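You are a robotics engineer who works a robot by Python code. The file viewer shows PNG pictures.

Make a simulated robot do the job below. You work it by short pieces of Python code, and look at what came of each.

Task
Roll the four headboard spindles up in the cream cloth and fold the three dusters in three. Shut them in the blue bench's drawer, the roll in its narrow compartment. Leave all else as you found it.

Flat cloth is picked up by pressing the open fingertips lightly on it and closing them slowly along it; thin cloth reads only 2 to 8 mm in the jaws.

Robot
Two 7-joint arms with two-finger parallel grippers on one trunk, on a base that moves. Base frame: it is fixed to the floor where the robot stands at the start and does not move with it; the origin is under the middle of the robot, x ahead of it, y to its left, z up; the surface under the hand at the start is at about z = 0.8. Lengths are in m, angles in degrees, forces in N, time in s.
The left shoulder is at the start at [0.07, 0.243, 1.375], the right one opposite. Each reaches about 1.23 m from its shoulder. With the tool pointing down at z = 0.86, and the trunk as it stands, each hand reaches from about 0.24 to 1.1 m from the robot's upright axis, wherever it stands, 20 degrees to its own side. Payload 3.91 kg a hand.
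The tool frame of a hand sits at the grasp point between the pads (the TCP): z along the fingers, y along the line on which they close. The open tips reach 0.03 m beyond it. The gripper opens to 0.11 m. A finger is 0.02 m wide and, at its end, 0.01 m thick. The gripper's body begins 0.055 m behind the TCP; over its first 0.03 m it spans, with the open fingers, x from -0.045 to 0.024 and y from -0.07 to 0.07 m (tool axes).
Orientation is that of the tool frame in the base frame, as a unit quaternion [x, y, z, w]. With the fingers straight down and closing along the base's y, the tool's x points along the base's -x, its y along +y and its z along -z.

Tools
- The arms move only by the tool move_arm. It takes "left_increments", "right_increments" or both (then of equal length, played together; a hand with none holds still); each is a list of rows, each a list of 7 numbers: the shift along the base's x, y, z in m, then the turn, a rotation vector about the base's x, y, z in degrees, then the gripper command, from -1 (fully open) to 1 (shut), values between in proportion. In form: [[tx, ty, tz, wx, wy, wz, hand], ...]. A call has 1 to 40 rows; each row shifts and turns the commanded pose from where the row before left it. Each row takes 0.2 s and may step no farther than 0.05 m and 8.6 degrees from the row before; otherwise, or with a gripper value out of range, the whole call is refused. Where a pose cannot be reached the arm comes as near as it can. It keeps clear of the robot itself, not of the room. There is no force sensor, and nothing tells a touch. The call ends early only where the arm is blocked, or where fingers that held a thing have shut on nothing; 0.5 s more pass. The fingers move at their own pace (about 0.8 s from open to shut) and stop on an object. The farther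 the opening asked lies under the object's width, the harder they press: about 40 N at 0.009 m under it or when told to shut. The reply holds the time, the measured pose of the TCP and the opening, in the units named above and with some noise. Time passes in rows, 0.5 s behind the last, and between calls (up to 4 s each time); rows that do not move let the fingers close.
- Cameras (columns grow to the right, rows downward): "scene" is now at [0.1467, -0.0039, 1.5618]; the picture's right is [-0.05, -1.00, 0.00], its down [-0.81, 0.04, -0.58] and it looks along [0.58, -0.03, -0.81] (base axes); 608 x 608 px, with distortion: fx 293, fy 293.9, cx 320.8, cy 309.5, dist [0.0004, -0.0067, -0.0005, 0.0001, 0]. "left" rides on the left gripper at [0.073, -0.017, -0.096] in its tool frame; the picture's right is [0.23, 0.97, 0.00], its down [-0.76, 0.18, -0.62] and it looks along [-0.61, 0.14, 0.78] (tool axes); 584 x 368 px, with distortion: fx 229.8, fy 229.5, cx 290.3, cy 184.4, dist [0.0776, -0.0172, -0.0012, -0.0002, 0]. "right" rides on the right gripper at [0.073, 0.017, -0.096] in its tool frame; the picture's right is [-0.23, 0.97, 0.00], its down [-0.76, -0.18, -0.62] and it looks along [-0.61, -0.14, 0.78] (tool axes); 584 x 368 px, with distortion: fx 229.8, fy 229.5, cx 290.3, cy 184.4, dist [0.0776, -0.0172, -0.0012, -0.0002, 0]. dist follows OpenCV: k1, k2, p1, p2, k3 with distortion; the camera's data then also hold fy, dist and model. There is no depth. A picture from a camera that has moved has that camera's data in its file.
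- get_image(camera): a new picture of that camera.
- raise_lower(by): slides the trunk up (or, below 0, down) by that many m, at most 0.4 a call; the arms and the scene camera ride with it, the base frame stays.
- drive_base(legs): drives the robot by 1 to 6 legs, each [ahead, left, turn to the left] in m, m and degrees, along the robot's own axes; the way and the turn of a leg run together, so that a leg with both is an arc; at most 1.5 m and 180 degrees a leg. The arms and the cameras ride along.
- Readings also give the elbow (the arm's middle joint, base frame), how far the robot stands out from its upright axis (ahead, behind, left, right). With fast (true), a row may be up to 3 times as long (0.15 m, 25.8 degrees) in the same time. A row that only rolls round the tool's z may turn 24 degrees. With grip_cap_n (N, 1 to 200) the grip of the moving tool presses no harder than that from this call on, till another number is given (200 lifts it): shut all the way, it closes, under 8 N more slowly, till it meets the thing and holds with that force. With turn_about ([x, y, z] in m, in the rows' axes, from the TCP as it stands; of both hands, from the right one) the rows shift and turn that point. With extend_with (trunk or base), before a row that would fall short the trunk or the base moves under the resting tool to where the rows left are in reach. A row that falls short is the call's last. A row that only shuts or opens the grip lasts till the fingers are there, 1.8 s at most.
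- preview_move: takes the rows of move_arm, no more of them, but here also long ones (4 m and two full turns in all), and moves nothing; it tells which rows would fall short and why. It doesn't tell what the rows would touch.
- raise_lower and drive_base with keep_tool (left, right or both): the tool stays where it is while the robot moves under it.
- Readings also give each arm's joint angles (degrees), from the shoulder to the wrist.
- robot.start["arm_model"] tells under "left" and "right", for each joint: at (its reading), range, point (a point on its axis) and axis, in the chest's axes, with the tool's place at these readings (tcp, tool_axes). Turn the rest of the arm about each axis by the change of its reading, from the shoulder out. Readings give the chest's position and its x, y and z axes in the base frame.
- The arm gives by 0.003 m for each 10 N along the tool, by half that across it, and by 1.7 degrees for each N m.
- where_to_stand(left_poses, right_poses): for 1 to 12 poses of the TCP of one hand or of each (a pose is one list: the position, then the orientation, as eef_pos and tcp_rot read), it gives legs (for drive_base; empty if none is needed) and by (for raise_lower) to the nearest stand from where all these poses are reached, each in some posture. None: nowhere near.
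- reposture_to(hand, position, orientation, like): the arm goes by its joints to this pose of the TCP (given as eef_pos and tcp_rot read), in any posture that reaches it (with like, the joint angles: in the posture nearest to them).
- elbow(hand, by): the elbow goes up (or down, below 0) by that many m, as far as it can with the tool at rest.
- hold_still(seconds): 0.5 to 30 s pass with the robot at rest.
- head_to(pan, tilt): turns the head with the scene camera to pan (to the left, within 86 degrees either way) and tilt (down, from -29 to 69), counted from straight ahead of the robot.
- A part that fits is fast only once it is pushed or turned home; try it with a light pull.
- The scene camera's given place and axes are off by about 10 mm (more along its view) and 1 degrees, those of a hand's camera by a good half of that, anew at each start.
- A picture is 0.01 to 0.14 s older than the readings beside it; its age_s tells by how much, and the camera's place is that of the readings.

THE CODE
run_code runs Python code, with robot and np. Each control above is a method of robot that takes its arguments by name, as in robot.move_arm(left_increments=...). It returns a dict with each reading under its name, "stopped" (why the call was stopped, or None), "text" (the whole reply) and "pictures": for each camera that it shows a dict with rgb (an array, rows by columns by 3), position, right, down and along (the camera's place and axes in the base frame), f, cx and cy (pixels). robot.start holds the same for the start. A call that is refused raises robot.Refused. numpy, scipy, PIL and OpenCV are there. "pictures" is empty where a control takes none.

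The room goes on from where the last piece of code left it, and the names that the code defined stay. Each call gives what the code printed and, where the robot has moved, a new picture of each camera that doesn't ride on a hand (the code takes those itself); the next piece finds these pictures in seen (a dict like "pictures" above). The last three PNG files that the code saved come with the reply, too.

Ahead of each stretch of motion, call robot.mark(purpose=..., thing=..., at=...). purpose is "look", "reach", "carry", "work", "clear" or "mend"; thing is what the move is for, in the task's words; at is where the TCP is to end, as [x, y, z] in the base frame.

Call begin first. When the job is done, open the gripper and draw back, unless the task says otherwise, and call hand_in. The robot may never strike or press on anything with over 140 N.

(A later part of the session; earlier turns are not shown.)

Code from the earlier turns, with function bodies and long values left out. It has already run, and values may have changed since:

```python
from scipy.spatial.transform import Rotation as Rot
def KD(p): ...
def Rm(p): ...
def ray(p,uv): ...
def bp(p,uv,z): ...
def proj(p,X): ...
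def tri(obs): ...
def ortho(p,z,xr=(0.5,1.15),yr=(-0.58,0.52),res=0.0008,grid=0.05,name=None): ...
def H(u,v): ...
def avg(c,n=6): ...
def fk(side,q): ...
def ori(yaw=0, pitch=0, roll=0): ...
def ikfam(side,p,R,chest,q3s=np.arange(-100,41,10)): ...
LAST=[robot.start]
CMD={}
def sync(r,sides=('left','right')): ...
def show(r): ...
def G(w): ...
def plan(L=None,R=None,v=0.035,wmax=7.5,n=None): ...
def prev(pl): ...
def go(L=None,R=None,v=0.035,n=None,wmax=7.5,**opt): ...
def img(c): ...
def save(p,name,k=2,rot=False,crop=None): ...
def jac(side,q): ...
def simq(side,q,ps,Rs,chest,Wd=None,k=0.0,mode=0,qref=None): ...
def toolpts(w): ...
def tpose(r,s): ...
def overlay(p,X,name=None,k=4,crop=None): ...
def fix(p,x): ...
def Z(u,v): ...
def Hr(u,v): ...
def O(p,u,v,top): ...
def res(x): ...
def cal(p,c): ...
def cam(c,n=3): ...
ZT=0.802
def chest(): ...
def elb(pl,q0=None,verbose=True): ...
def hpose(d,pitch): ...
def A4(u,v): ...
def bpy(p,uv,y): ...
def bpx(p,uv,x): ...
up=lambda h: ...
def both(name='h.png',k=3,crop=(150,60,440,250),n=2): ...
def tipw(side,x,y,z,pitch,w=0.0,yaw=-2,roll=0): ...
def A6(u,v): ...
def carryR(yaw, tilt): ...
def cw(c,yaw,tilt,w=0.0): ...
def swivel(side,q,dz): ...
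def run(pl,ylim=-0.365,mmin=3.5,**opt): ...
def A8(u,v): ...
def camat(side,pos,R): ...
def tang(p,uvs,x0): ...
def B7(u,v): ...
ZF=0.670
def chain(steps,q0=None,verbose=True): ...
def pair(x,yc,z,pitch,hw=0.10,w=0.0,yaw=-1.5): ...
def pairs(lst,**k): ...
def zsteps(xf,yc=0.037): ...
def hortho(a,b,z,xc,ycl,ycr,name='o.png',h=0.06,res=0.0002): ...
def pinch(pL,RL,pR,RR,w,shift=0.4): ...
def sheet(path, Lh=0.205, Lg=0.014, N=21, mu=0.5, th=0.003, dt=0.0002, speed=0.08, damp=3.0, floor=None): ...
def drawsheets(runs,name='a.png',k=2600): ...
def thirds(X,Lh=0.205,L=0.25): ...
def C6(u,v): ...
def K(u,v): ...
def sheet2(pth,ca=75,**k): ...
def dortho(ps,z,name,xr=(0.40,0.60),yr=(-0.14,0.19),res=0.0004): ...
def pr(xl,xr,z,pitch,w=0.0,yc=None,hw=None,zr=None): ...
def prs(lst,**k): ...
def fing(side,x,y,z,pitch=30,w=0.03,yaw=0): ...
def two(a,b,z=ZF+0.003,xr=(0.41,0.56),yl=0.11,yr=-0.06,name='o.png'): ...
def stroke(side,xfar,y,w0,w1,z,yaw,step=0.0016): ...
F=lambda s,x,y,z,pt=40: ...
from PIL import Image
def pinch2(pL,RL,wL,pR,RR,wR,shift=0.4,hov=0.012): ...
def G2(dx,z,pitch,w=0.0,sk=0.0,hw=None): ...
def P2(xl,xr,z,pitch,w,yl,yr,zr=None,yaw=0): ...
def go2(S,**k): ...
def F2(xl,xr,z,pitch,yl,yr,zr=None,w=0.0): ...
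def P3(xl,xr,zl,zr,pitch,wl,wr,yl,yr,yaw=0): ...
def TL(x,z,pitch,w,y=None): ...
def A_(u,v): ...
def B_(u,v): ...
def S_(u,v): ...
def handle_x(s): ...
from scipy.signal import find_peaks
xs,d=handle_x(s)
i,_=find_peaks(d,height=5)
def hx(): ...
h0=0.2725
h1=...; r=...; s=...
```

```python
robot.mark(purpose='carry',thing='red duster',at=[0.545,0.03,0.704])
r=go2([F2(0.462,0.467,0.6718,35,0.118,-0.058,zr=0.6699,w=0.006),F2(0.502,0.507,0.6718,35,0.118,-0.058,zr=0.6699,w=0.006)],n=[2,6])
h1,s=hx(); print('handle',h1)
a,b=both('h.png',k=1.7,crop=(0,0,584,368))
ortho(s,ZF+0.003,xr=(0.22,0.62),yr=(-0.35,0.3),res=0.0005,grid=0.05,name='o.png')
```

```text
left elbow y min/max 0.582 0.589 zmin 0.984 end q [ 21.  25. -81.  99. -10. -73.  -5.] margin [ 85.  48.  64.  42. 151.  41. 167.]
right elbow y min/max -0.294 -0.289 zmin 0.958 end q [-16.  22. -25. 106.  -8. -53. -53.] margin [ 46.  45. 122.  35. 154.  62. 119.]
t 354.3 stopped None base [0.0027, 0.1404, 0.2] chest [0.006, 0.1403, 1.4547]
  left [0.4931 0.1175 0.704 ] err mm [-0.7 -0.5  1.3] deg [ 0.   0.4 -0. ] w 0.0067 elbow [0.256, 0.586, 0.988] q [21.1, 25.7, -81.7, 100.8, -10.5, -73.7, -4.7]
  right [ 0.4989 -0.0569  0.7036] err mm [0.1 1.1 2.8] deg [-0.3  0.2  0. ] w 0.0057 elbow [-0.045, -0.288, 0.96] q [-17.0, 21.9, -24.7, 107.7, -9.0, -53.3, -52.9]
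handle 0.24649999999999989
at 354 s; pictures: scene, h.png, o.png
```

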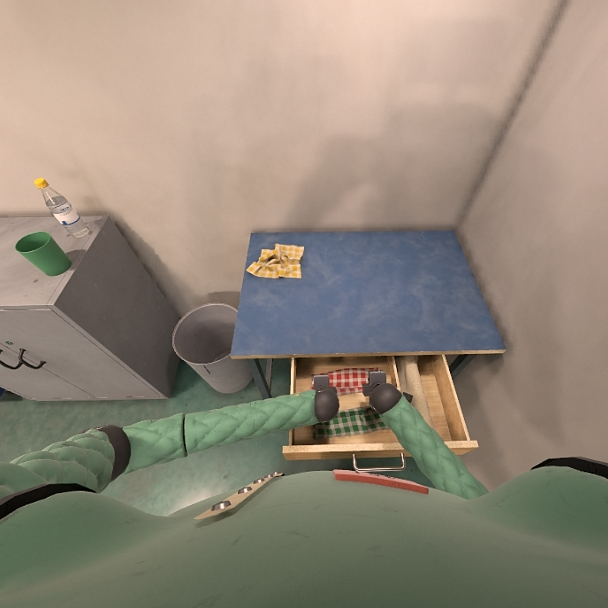

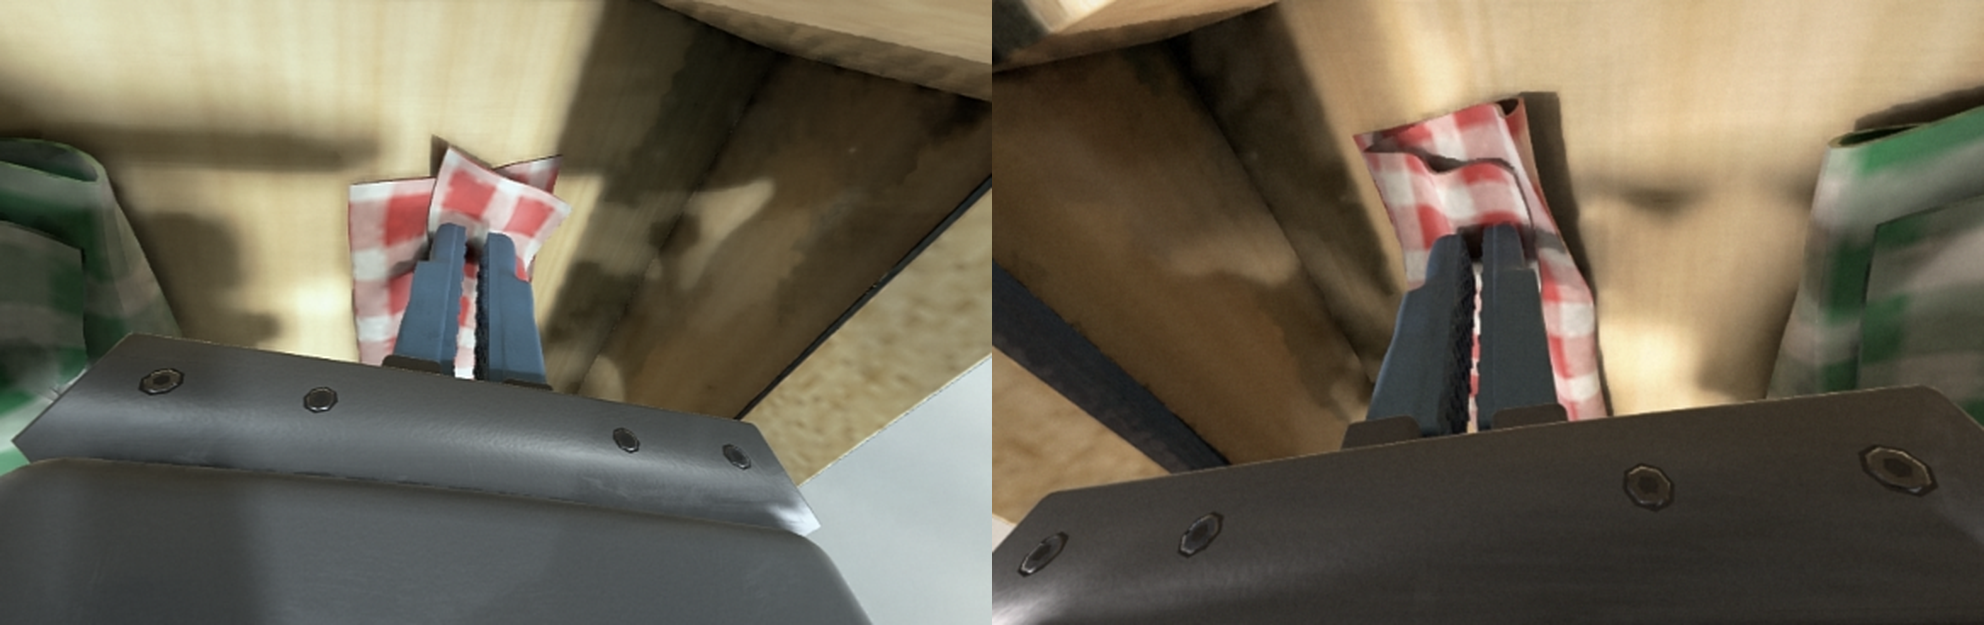

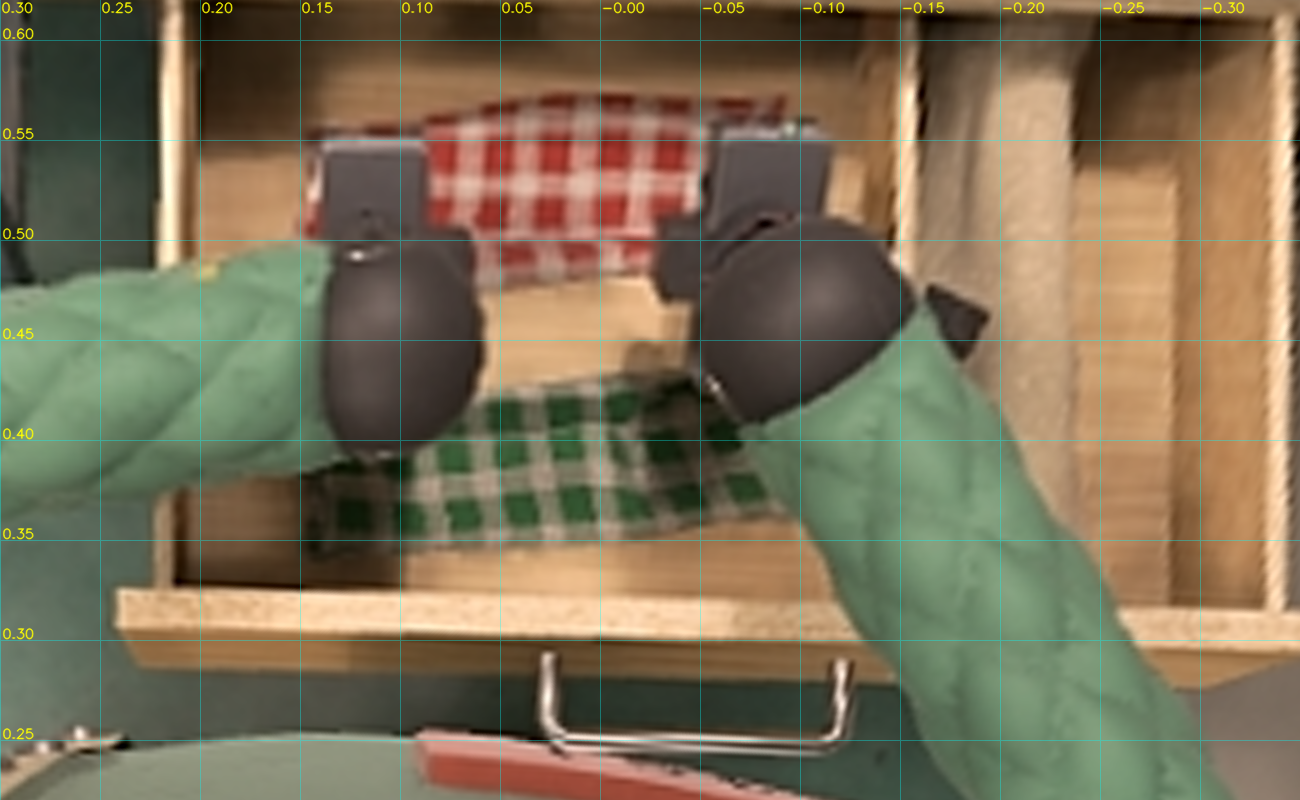

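```python
r=go2([F2(0.560,0.563,0.6718,44,0.118,-0.058,zr=0.6699,w=0.006)],n=[9])
h1,s=hx(); print('handle',h1)
a,b=both('h.png',k=1.7,crop=(0,0,584,368))
ortho(s,ZF+0.003,xr=(0.22,0.66),yr=(-0.35,0.3),res=0.0005,grid=0.05,name='o.png')
s=cam('scene',6)
ortho(s,ZT+0.003,xr=(0.85,1.12),yr=(0.10,0.44),res=0.0004,grid=0.05,name='y.png')
```

```text
left elbow y min/max 0.571 0.582 zmin 0.990 end q [ 23.  24. -82.  95. -18. -69.  -1.] margin [ 87.  47.  65.  45. 146.  43. 168.]
right elbow y min/max -0.286 -0.267 zmin 0.947 end q [-14.  19. -24. 102. -15. -44. -51.] margin [ 50.  42. 122.  38. 149.  63. 119.]
t 356.5 stopped None base [0.0027, 0.1404, 0.2] chest [0.0054, 0.1399, 1.4548]
  left [0.5456 0.1164 0.7035] err mm [-1.5 -1.6  2.5] deg [1.6 1.5 0.3] w 0.007 elbow [0.275, 0.571, 0.99] q [23.2, 24.1, -81.8, 96.1, -16.9, -71.8, -2.9]
  right [ 0.5501 -0.0578  0.7019] err mm [0.  0.2 2.8] deg [-0.   0.2  0. ] w 0.0054 elbow [-0.025, -0.27, 0.949] q [-14.5, 19.7, -23.5, 103.1, -15.1, -44.0, -50.3]
handle 0.2684999999999999
at 356 s; pictures: scene, h.png, o.png, y.png
```

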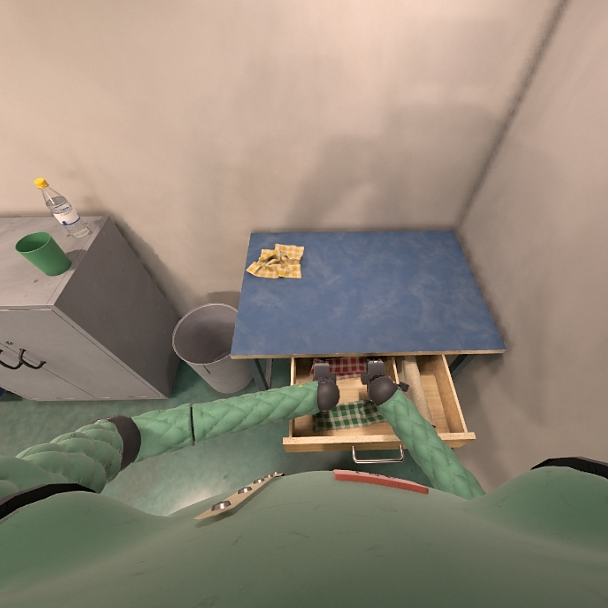

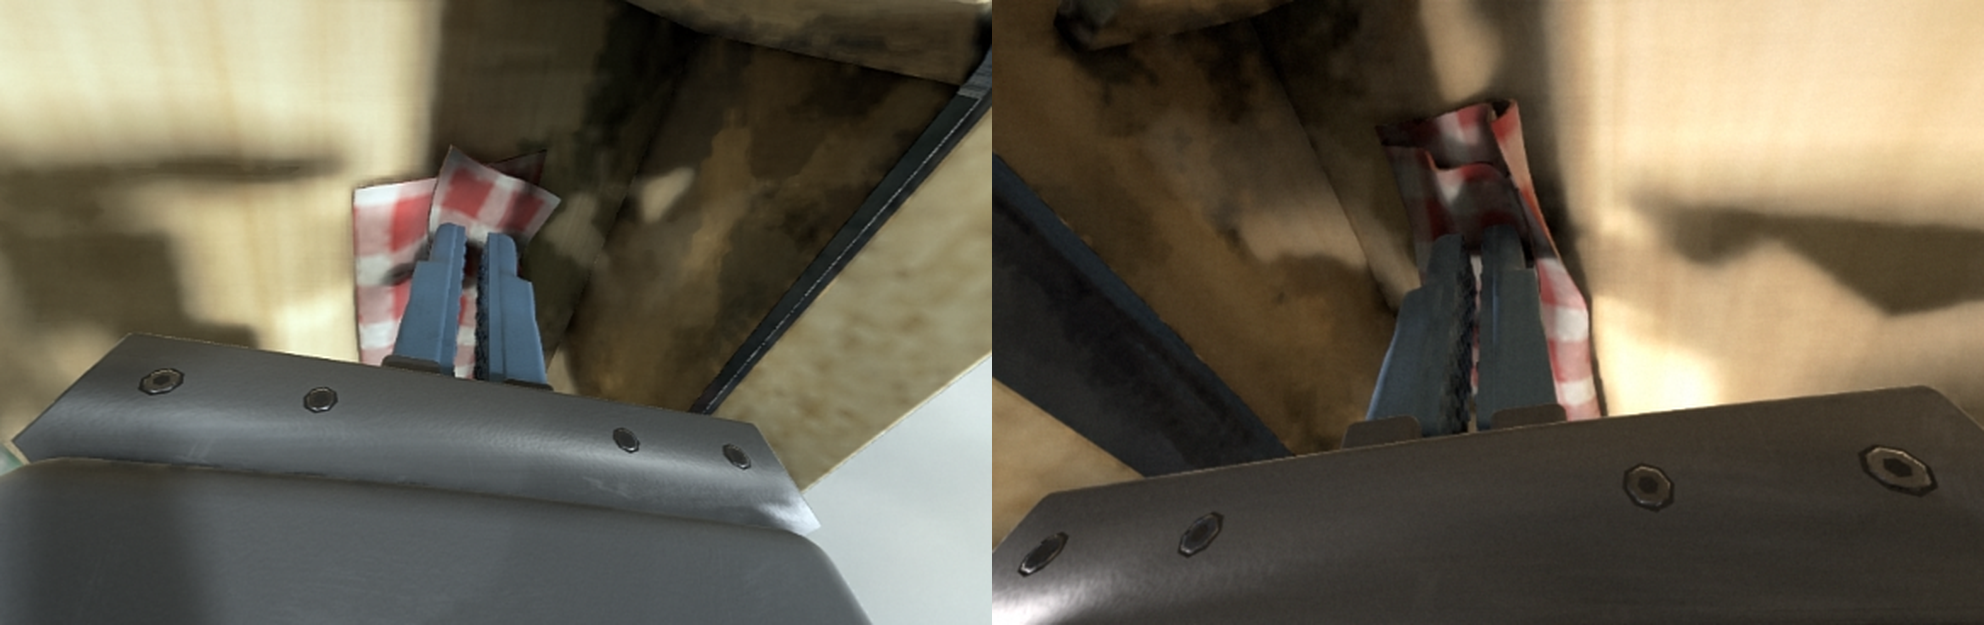

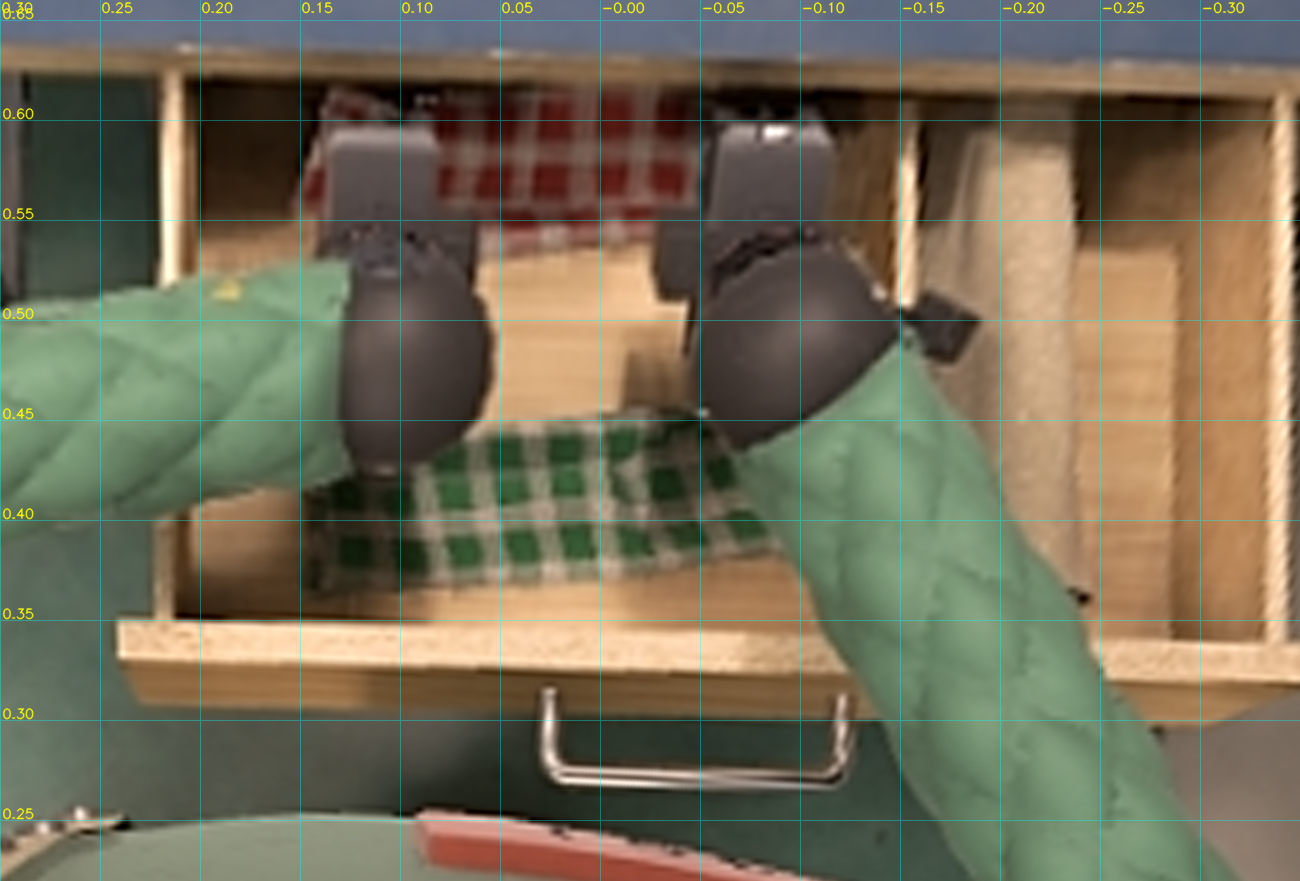

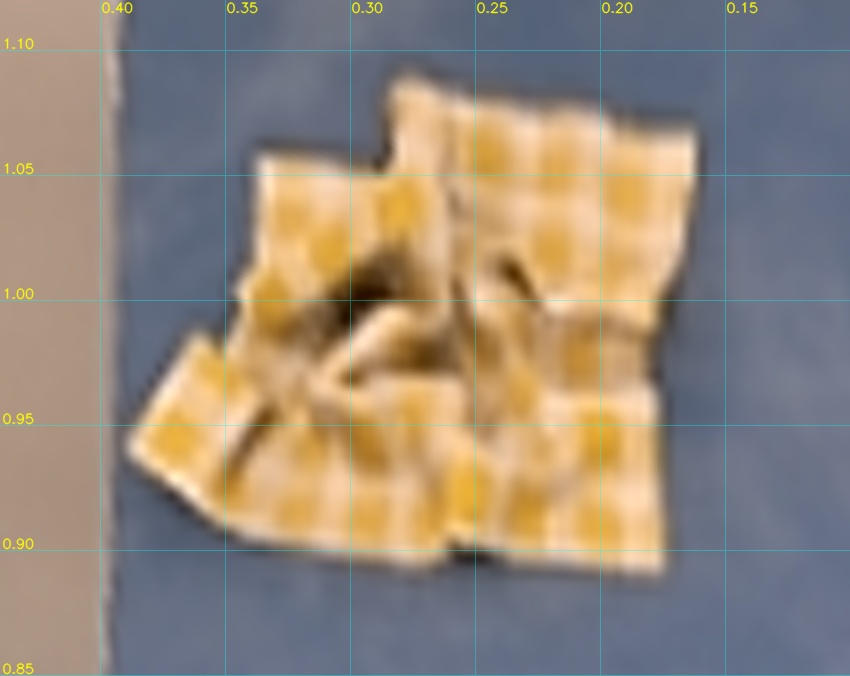

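```python
L=[tipw('left',0.556,0.117,0.697,40,0.008),tipw('left',0.525,0.12,0.755,32,0.015),tipw('left',0.525,0.14,0.845,20,0.025),tipw('left',0.68,0.23,0.91,8,0.037,-12),tipw('left',0.87,0.33,0.895,0,0.037,-28),tipw('left',0.945,0.360,0.845,0,0.037,-33)]
R=[tipw('right',0.559,-0.058,0.697,40,0.008),tipw('right',0.528,-0.055,0.755,32,0.015),tipw('right',0.525,-0.04,0.845,20,0.025),tipw('right',0.66,0.05,0.91,8,0.037),tipw('right',0.85,0.16,0.895,0,0.037,0),tipw('right',0.920,0.196,0.845,0,0.037,0)]
pl=plan(L,R,[0.012,0.025,0.035,0.045,0.045,0.025],7.5,None); o=elb(pl); prev(pl)
```

```text
left elbow y min/max 0.552 0.656 zmin 0.995 end q [ 56.  22. -66.  53.  59. -79. -96.] margin [ 89.  45.  65.  27. 105.  24.  76.]
right elbow y min/max -0.301 -0.009 zmin 0.936 end q [ 45.  -8. -28.  45.  14. -89. -65.] margin [ 51.  15. 119.  21. 150.   6. 107.]
23 rows: every row is in reach
at 356 s; pictures: scene
```

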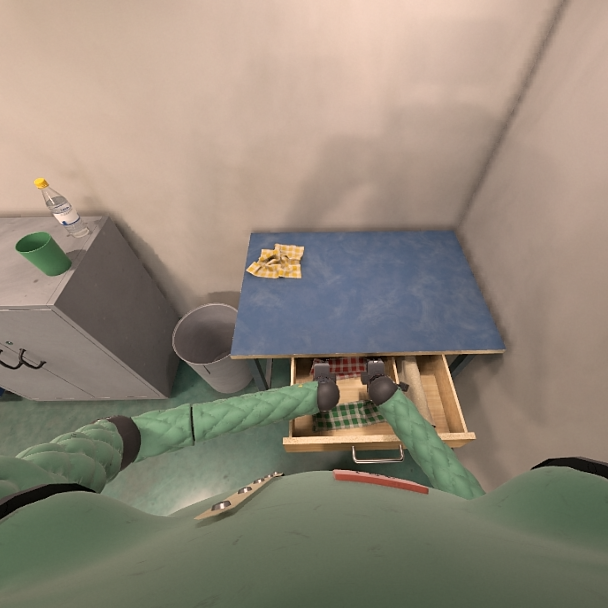

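```python
robot.mark(purpose='reach',thing='yellow duster',at=[0.945,0.36,0.83])
L[4]=tipw('left',0.87,0.33,0.89,3,0.037,-28); R[4]=tipw('right',0.85,0.16,0.89,4,0.037,0)
r=go(L,R,v=[0.012,0.025,0.035,0.045,0.045,0.025])
a,b=both('h.png',k=1.7,crop=(0,0,584,368),n=3)
Image.fromarray(np.hstack([ortho(a,ZT+0.002,xr=(0.87,1.04),yr=(0.26,0.42),res=0.0002,grid=0.02),ortho(b,ZT+0.002,xr=(0.87,1.04),yr=(0.14,0.30),res=0.0002,grid=0.02)])).save('y.png')
s=cam('scene',4)
ortho(s,ZF+0.003,xr=(0.22,0.66),yr=(-0.35,0.3),res=0.0005,grid=0.05,name='o.png')
```

```text
left elbow y min/max 0.552 0.657 zmin 0.995 end q [ 56.  22. -66.  53.  59. -79. -96.] margin [ 89.  45.  65.  27. 105.  24.  76.]
right elbow y min/max -0.301 -0.009 zmin 0.936 end q [ 45.  -8. -28.  45.  14. -89. -65.] margin [ 51.  15. 118.  21. 150.   6. 107.]
t 362.3 stopped None base [0.0028, 0.1404, 0.2] chest [0.0171, 0.1445, 1.4543]
  left [0.9457 0.3591 0.8741] err mm [ 0.7 -0.9 -0.9] deg [-0.3 -0.  -0.1] w 0.0381 elbow [0.493, 0.574, 1.175] q [54.7, 24.0, -64.7, 58.6, 57.9, -80.2, -93.2]
  right [0.9217 0.1968 0.876 ] err mm [1.7 0.8 1. ] deg [-0.2  0.1  0.1] w 0.0378 elbow [0.457, -0.019, 1.084] q [42.7, -6.8, -28.1, 52.3, 13.7, -92.9, -63.8]
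at 362 s; pictures: scene, h.png, y.png, o.png
```

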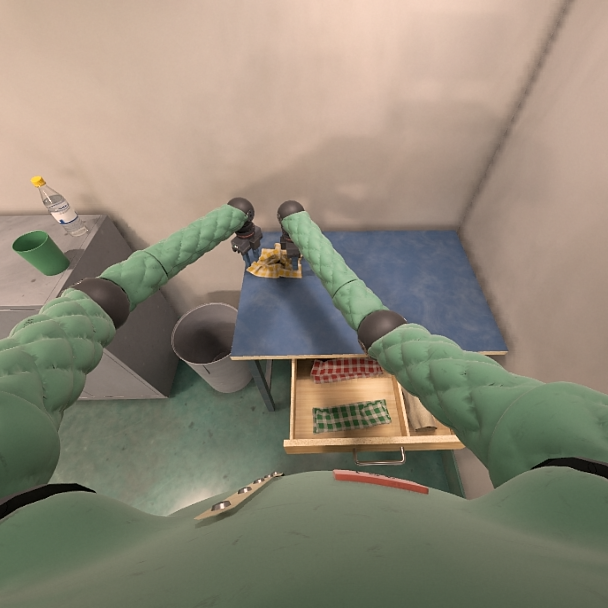

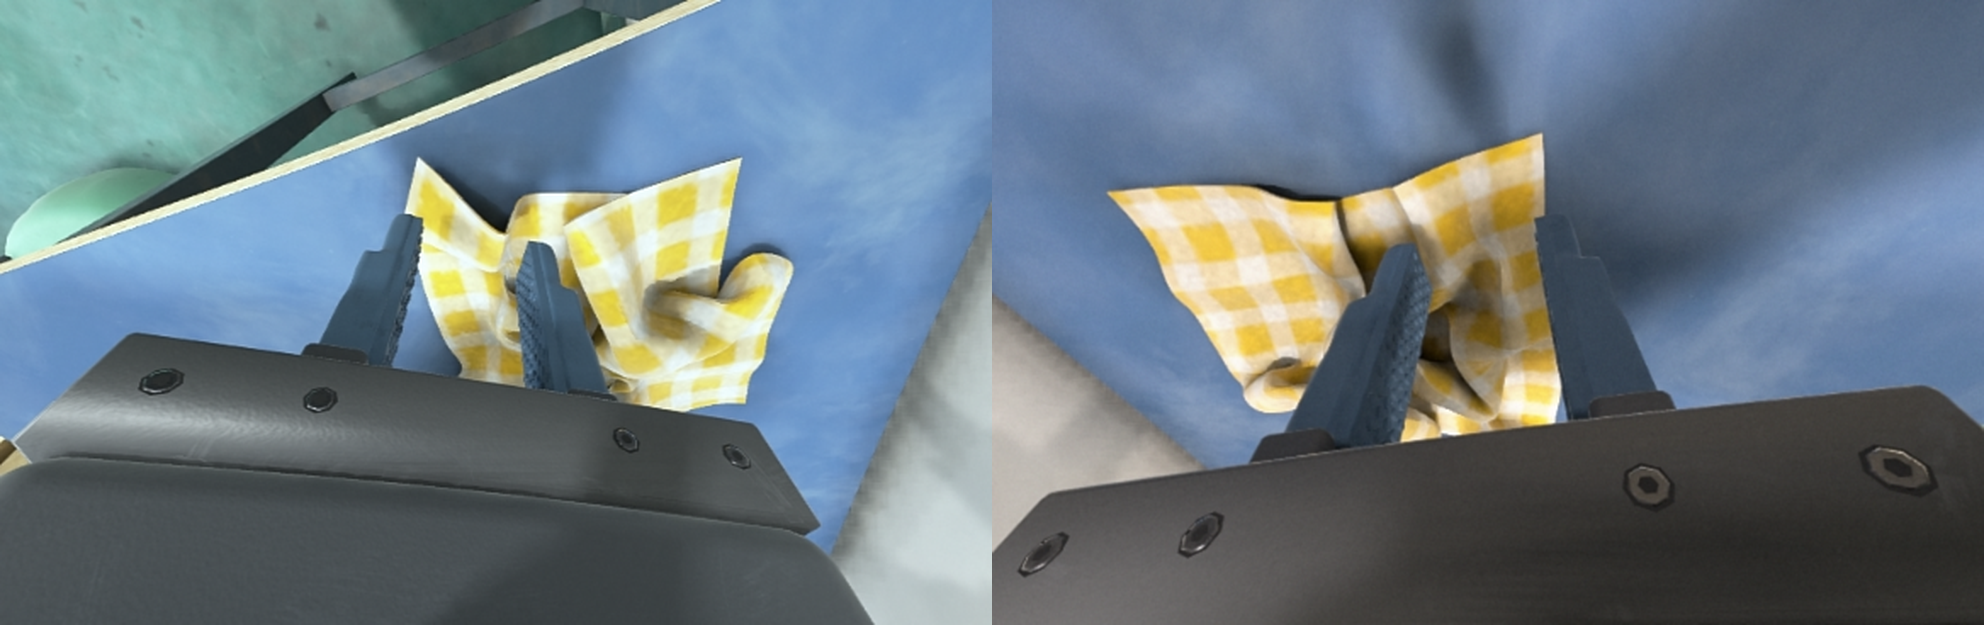

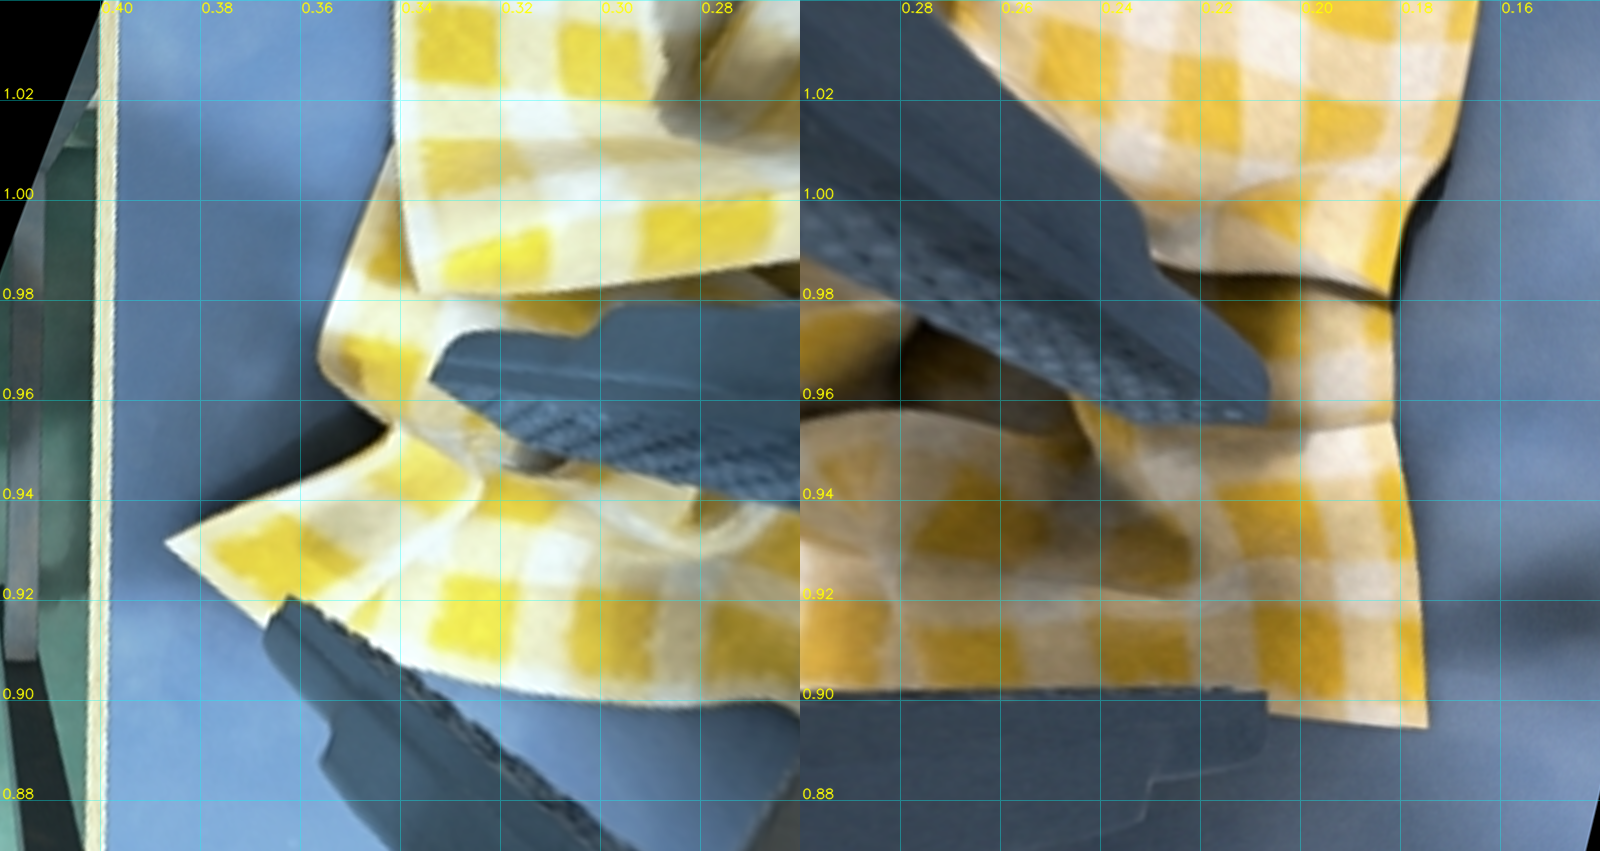

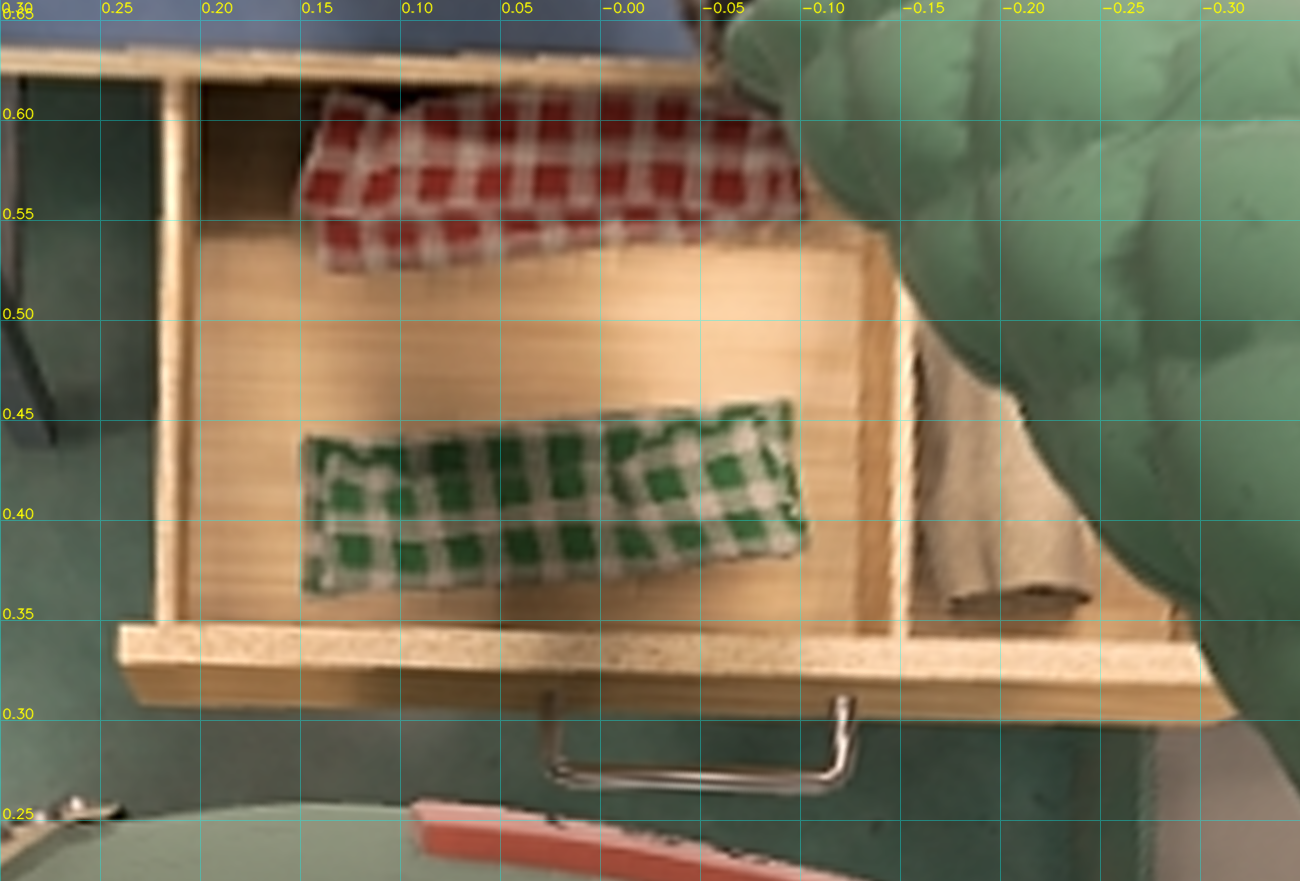

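```python
a=cam('left',6); b=cam('right',6); s=cam('scene',8)
save(a,'a.png',8,crop=(220,80,380,230)); save(s,'s.png',14,crop=(236,232,316,292))
ya,yb,ys=a,b,s
sp=cal(seen['scene'],'scene') if False else None
print(a['position'],b['position'],s['position'])
print(proj(s,[[0.933,0.387,0.803],[0.895,0.175,0.803]]))
```

```text
[0.97886633 0.42542444 0.97422214] [0.90454356 0.13274968 0.95971238] [0.14978515 0.14473778 1.64706688]
[[246.25590836 271.25689479]
 [301.30766027 277.20238819]]
at 362 s; pictures: a.png, s.png
```

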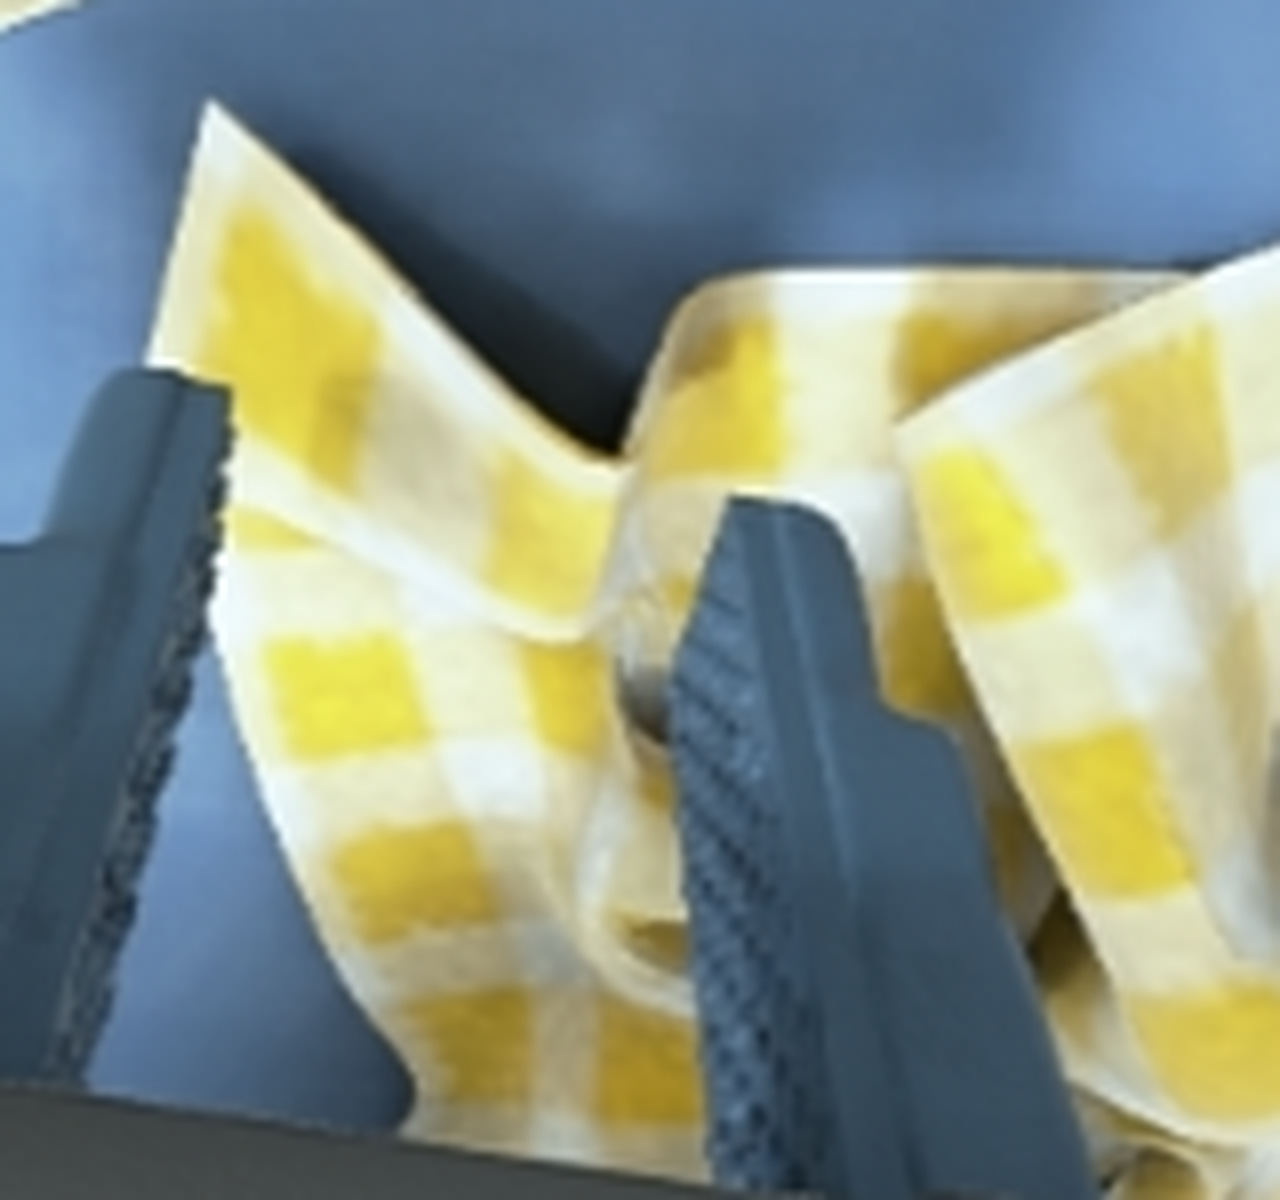

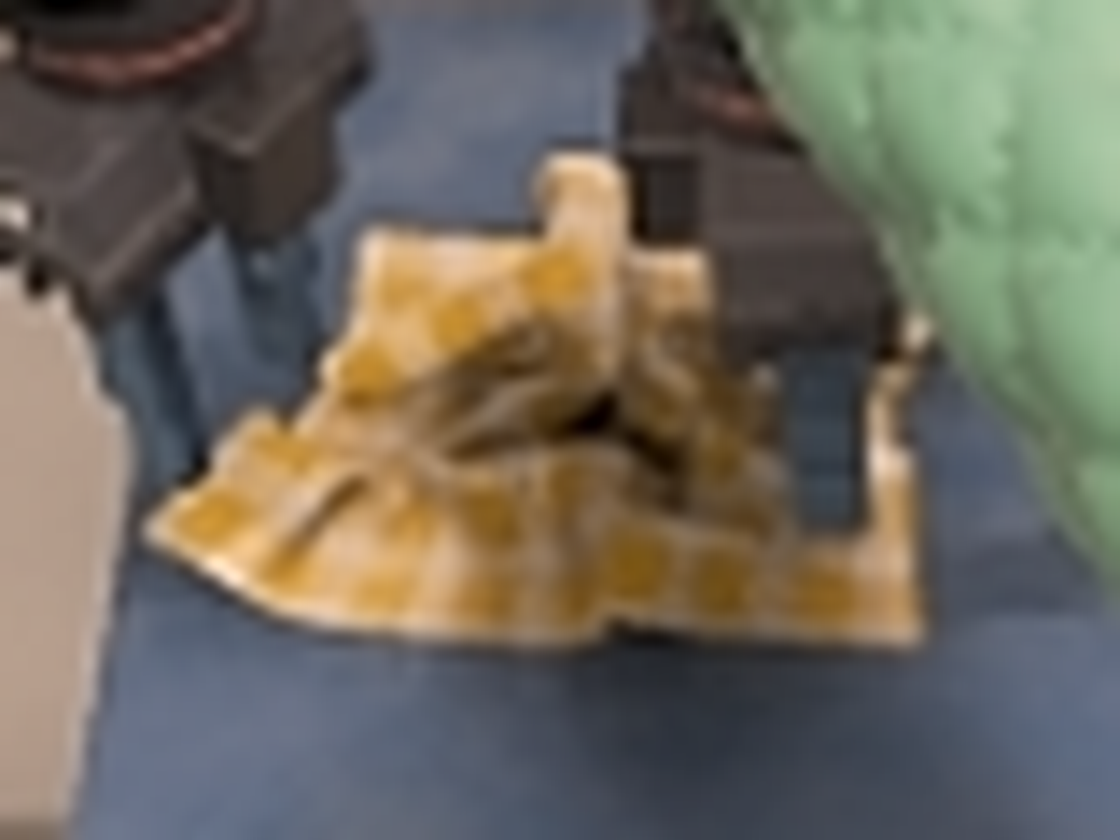

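```python
def nf(side,x,y,z,psi,pitch,w):
    Rz=Rot.from_euler('z',psi,degrees=True); R=Rz*ori(-90 if side=='left' else 90,pitch)
    d=w/2+0.008; a=np.radians(pitch)
    c=np.array([x,y,z])+Rz.apply([d*np.cos(a),0,d*np.sin(a)])
    return (c-0.03*R.apply([0,0,1]),R,w)
W=0.037
L=[nf('left',0.926,0.368,0.815,-38,22,W),nf('left',0.926,0.368,0.8012,-38,24,W),nf('left',0.908,0.372,0.8012,-24,20,W),nf('left',0.890,0.372,0.8012,-10,9,W)]
R=[nf('right',0.9035,0.1965,0.815,2,14,W),nf('right',0.9035,0.1965,0.7998,2,15,W),nf('right',0.892,0.195,0.7998,1,13,W),nf('right',0.880,0.193,0.7998,0,9,W)]
pl=plan(L[:2],R[:2],0.03,7.5,[4,3]); o=elb(pl)
r=run(pl)
a,b=both('h.png',k=3,crop=(150,40,450,260),n=3)
```

```text
left elbow y min/max 0.583 0.622 zmin 1.129 end q [  45.   29.  -60.   66.   58.  -55. -100.] margin [111.  48.  83.  57. 106.  40.  72.]
right elbow y min/max -0.034 -0.018 zmin 1.050 end q [ 37.  -5. -31.  55.   8. -77. -63.] margin [103.  16. 116.  49. 151.  27. 108.]
left elbow y min/max 0.583 0.622 zmin 1.129 end q [  45.   29.  -60.   66.   58.  -55. -100.] margin [111.  48.  83.  57. 106.  40.  72.]
right elbow y min/max -0.034 -0.018 zmin 1.050 end q [ 37.  -5. -31.  55.   8. -77. -63.] margin [103.  16. 116.  49. 151.  27. 108.]
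t 364.7 stopped None base [0.0027, 0.1404, 0.2] chest [0.0136, 0.1447, 1.4553]
  left [0.9362 0.36   0.8412] err mm [ 0.7 -0.6  1.8] deg [-0.1  0.2 -0.3] w 0.0378 elbow [0.431, 0.627, 1.134] q [46.2, 30.1, -60.2, 67.4, 57.7, -55.8, -99.1]
  right [0.9223 0.1978 0.8383] err mm [1.  0.7 2.7] deg [ 0.1  0.2 -0.1] w 0.0362 elbow [0.421, -0.039, 1.047] q [37.3, -4.4, -31.4, 57.6, 8.4, -78.4, -62.5]
at 365 s; pictures: scene, h.png
```

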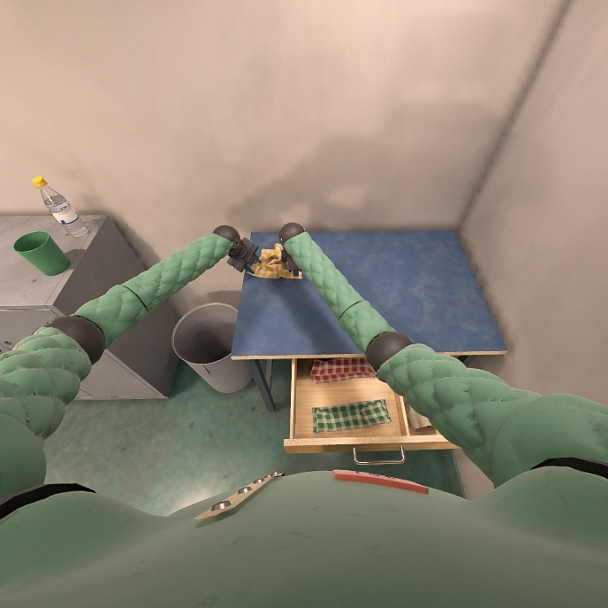

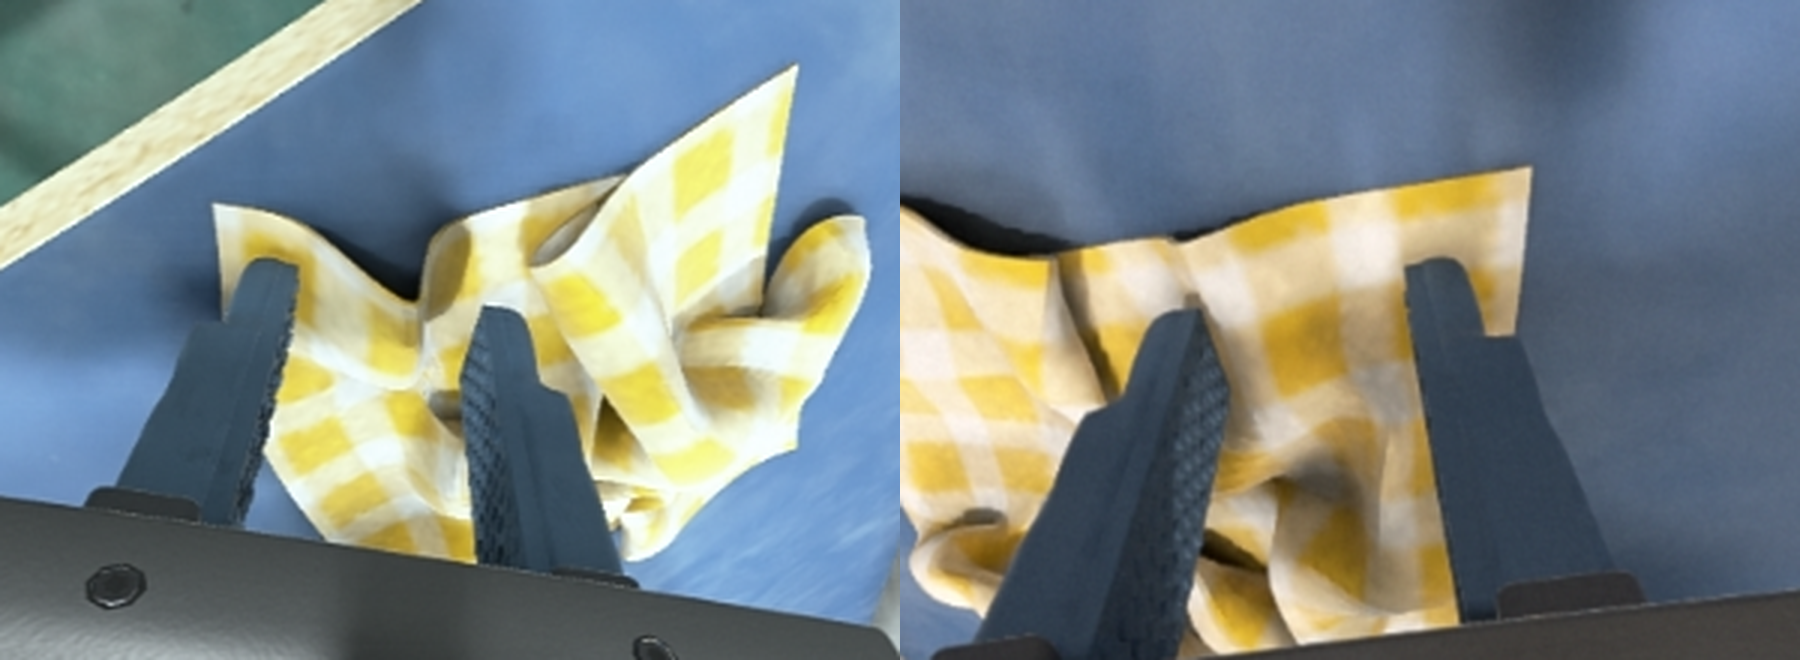

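```python
robot.mark(purpose='work',thing='yellow duster',at=[0.91,0.37,0.835])
L=[nf('left',0.906,0.373,0.8012,-24,22,W),nf('left',0.884,0.374,0.8012,-10,12,W)]
R=[nf('right',0.892,0.195,0.7998,1,13,W),nf('right',0.878,0.193,0.7998,0,9,W)]
r=go(L,R,n=[4,4])
a,b=both('h.png',k=3,crop=(150,40,450,260),n=3)
Image.fromarray(np.hstack([ortho(a,ZT+0.002,xr=(0.85,1.02),yr=(0.26,0.42),res=0.0002,grid=0.02),ortho(b,ZT+0.002,xr=(0.85,1.02),yr=(0.14,0.30),res=0.0002,grid=0.02)])).save('y.png')
```

```text
left elbow y min/max 0.613 0.630 zmin 1.125 end q [ 45.  28. -60.  68.  48. -70. -67.] margin [110.  51.  87.  64. 108.  45.  77.]
right elbow y min/max -0.033 -0.031 zmin 1.050 end q [ 37.  -5. -30.  55.  10. -83. -62.] margin [103.  18. 116.  53. 154.  32. 109.]
t 366.8 stopped None base [0.0027, 0.1404, 0.2] chest [0.0145, 0.1446, 1.4552]
  left [0.9055 0.3706 0.8372] err mm [2.1 0.  1.1] deg [-0.1  0.4 -0.1] w 0.0378 elbow [0.43, 0.619, 1.127] q [45.4, 29.0, -59.3, 70.1, 47.5, -70.5, -65.8]
  right [0.9005 0.1936 0.8362] err mm [1.  0.6 2.6] deg [-0.3 -0.   0.1] w 0.0365 elbow [0.417, -0.039, 1.0429] q [36.6, -4.5, -30.6, 58.8, 9.8, -84.6, -61.6]
at 367 s; pictures: scene, h.png, y.png
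```

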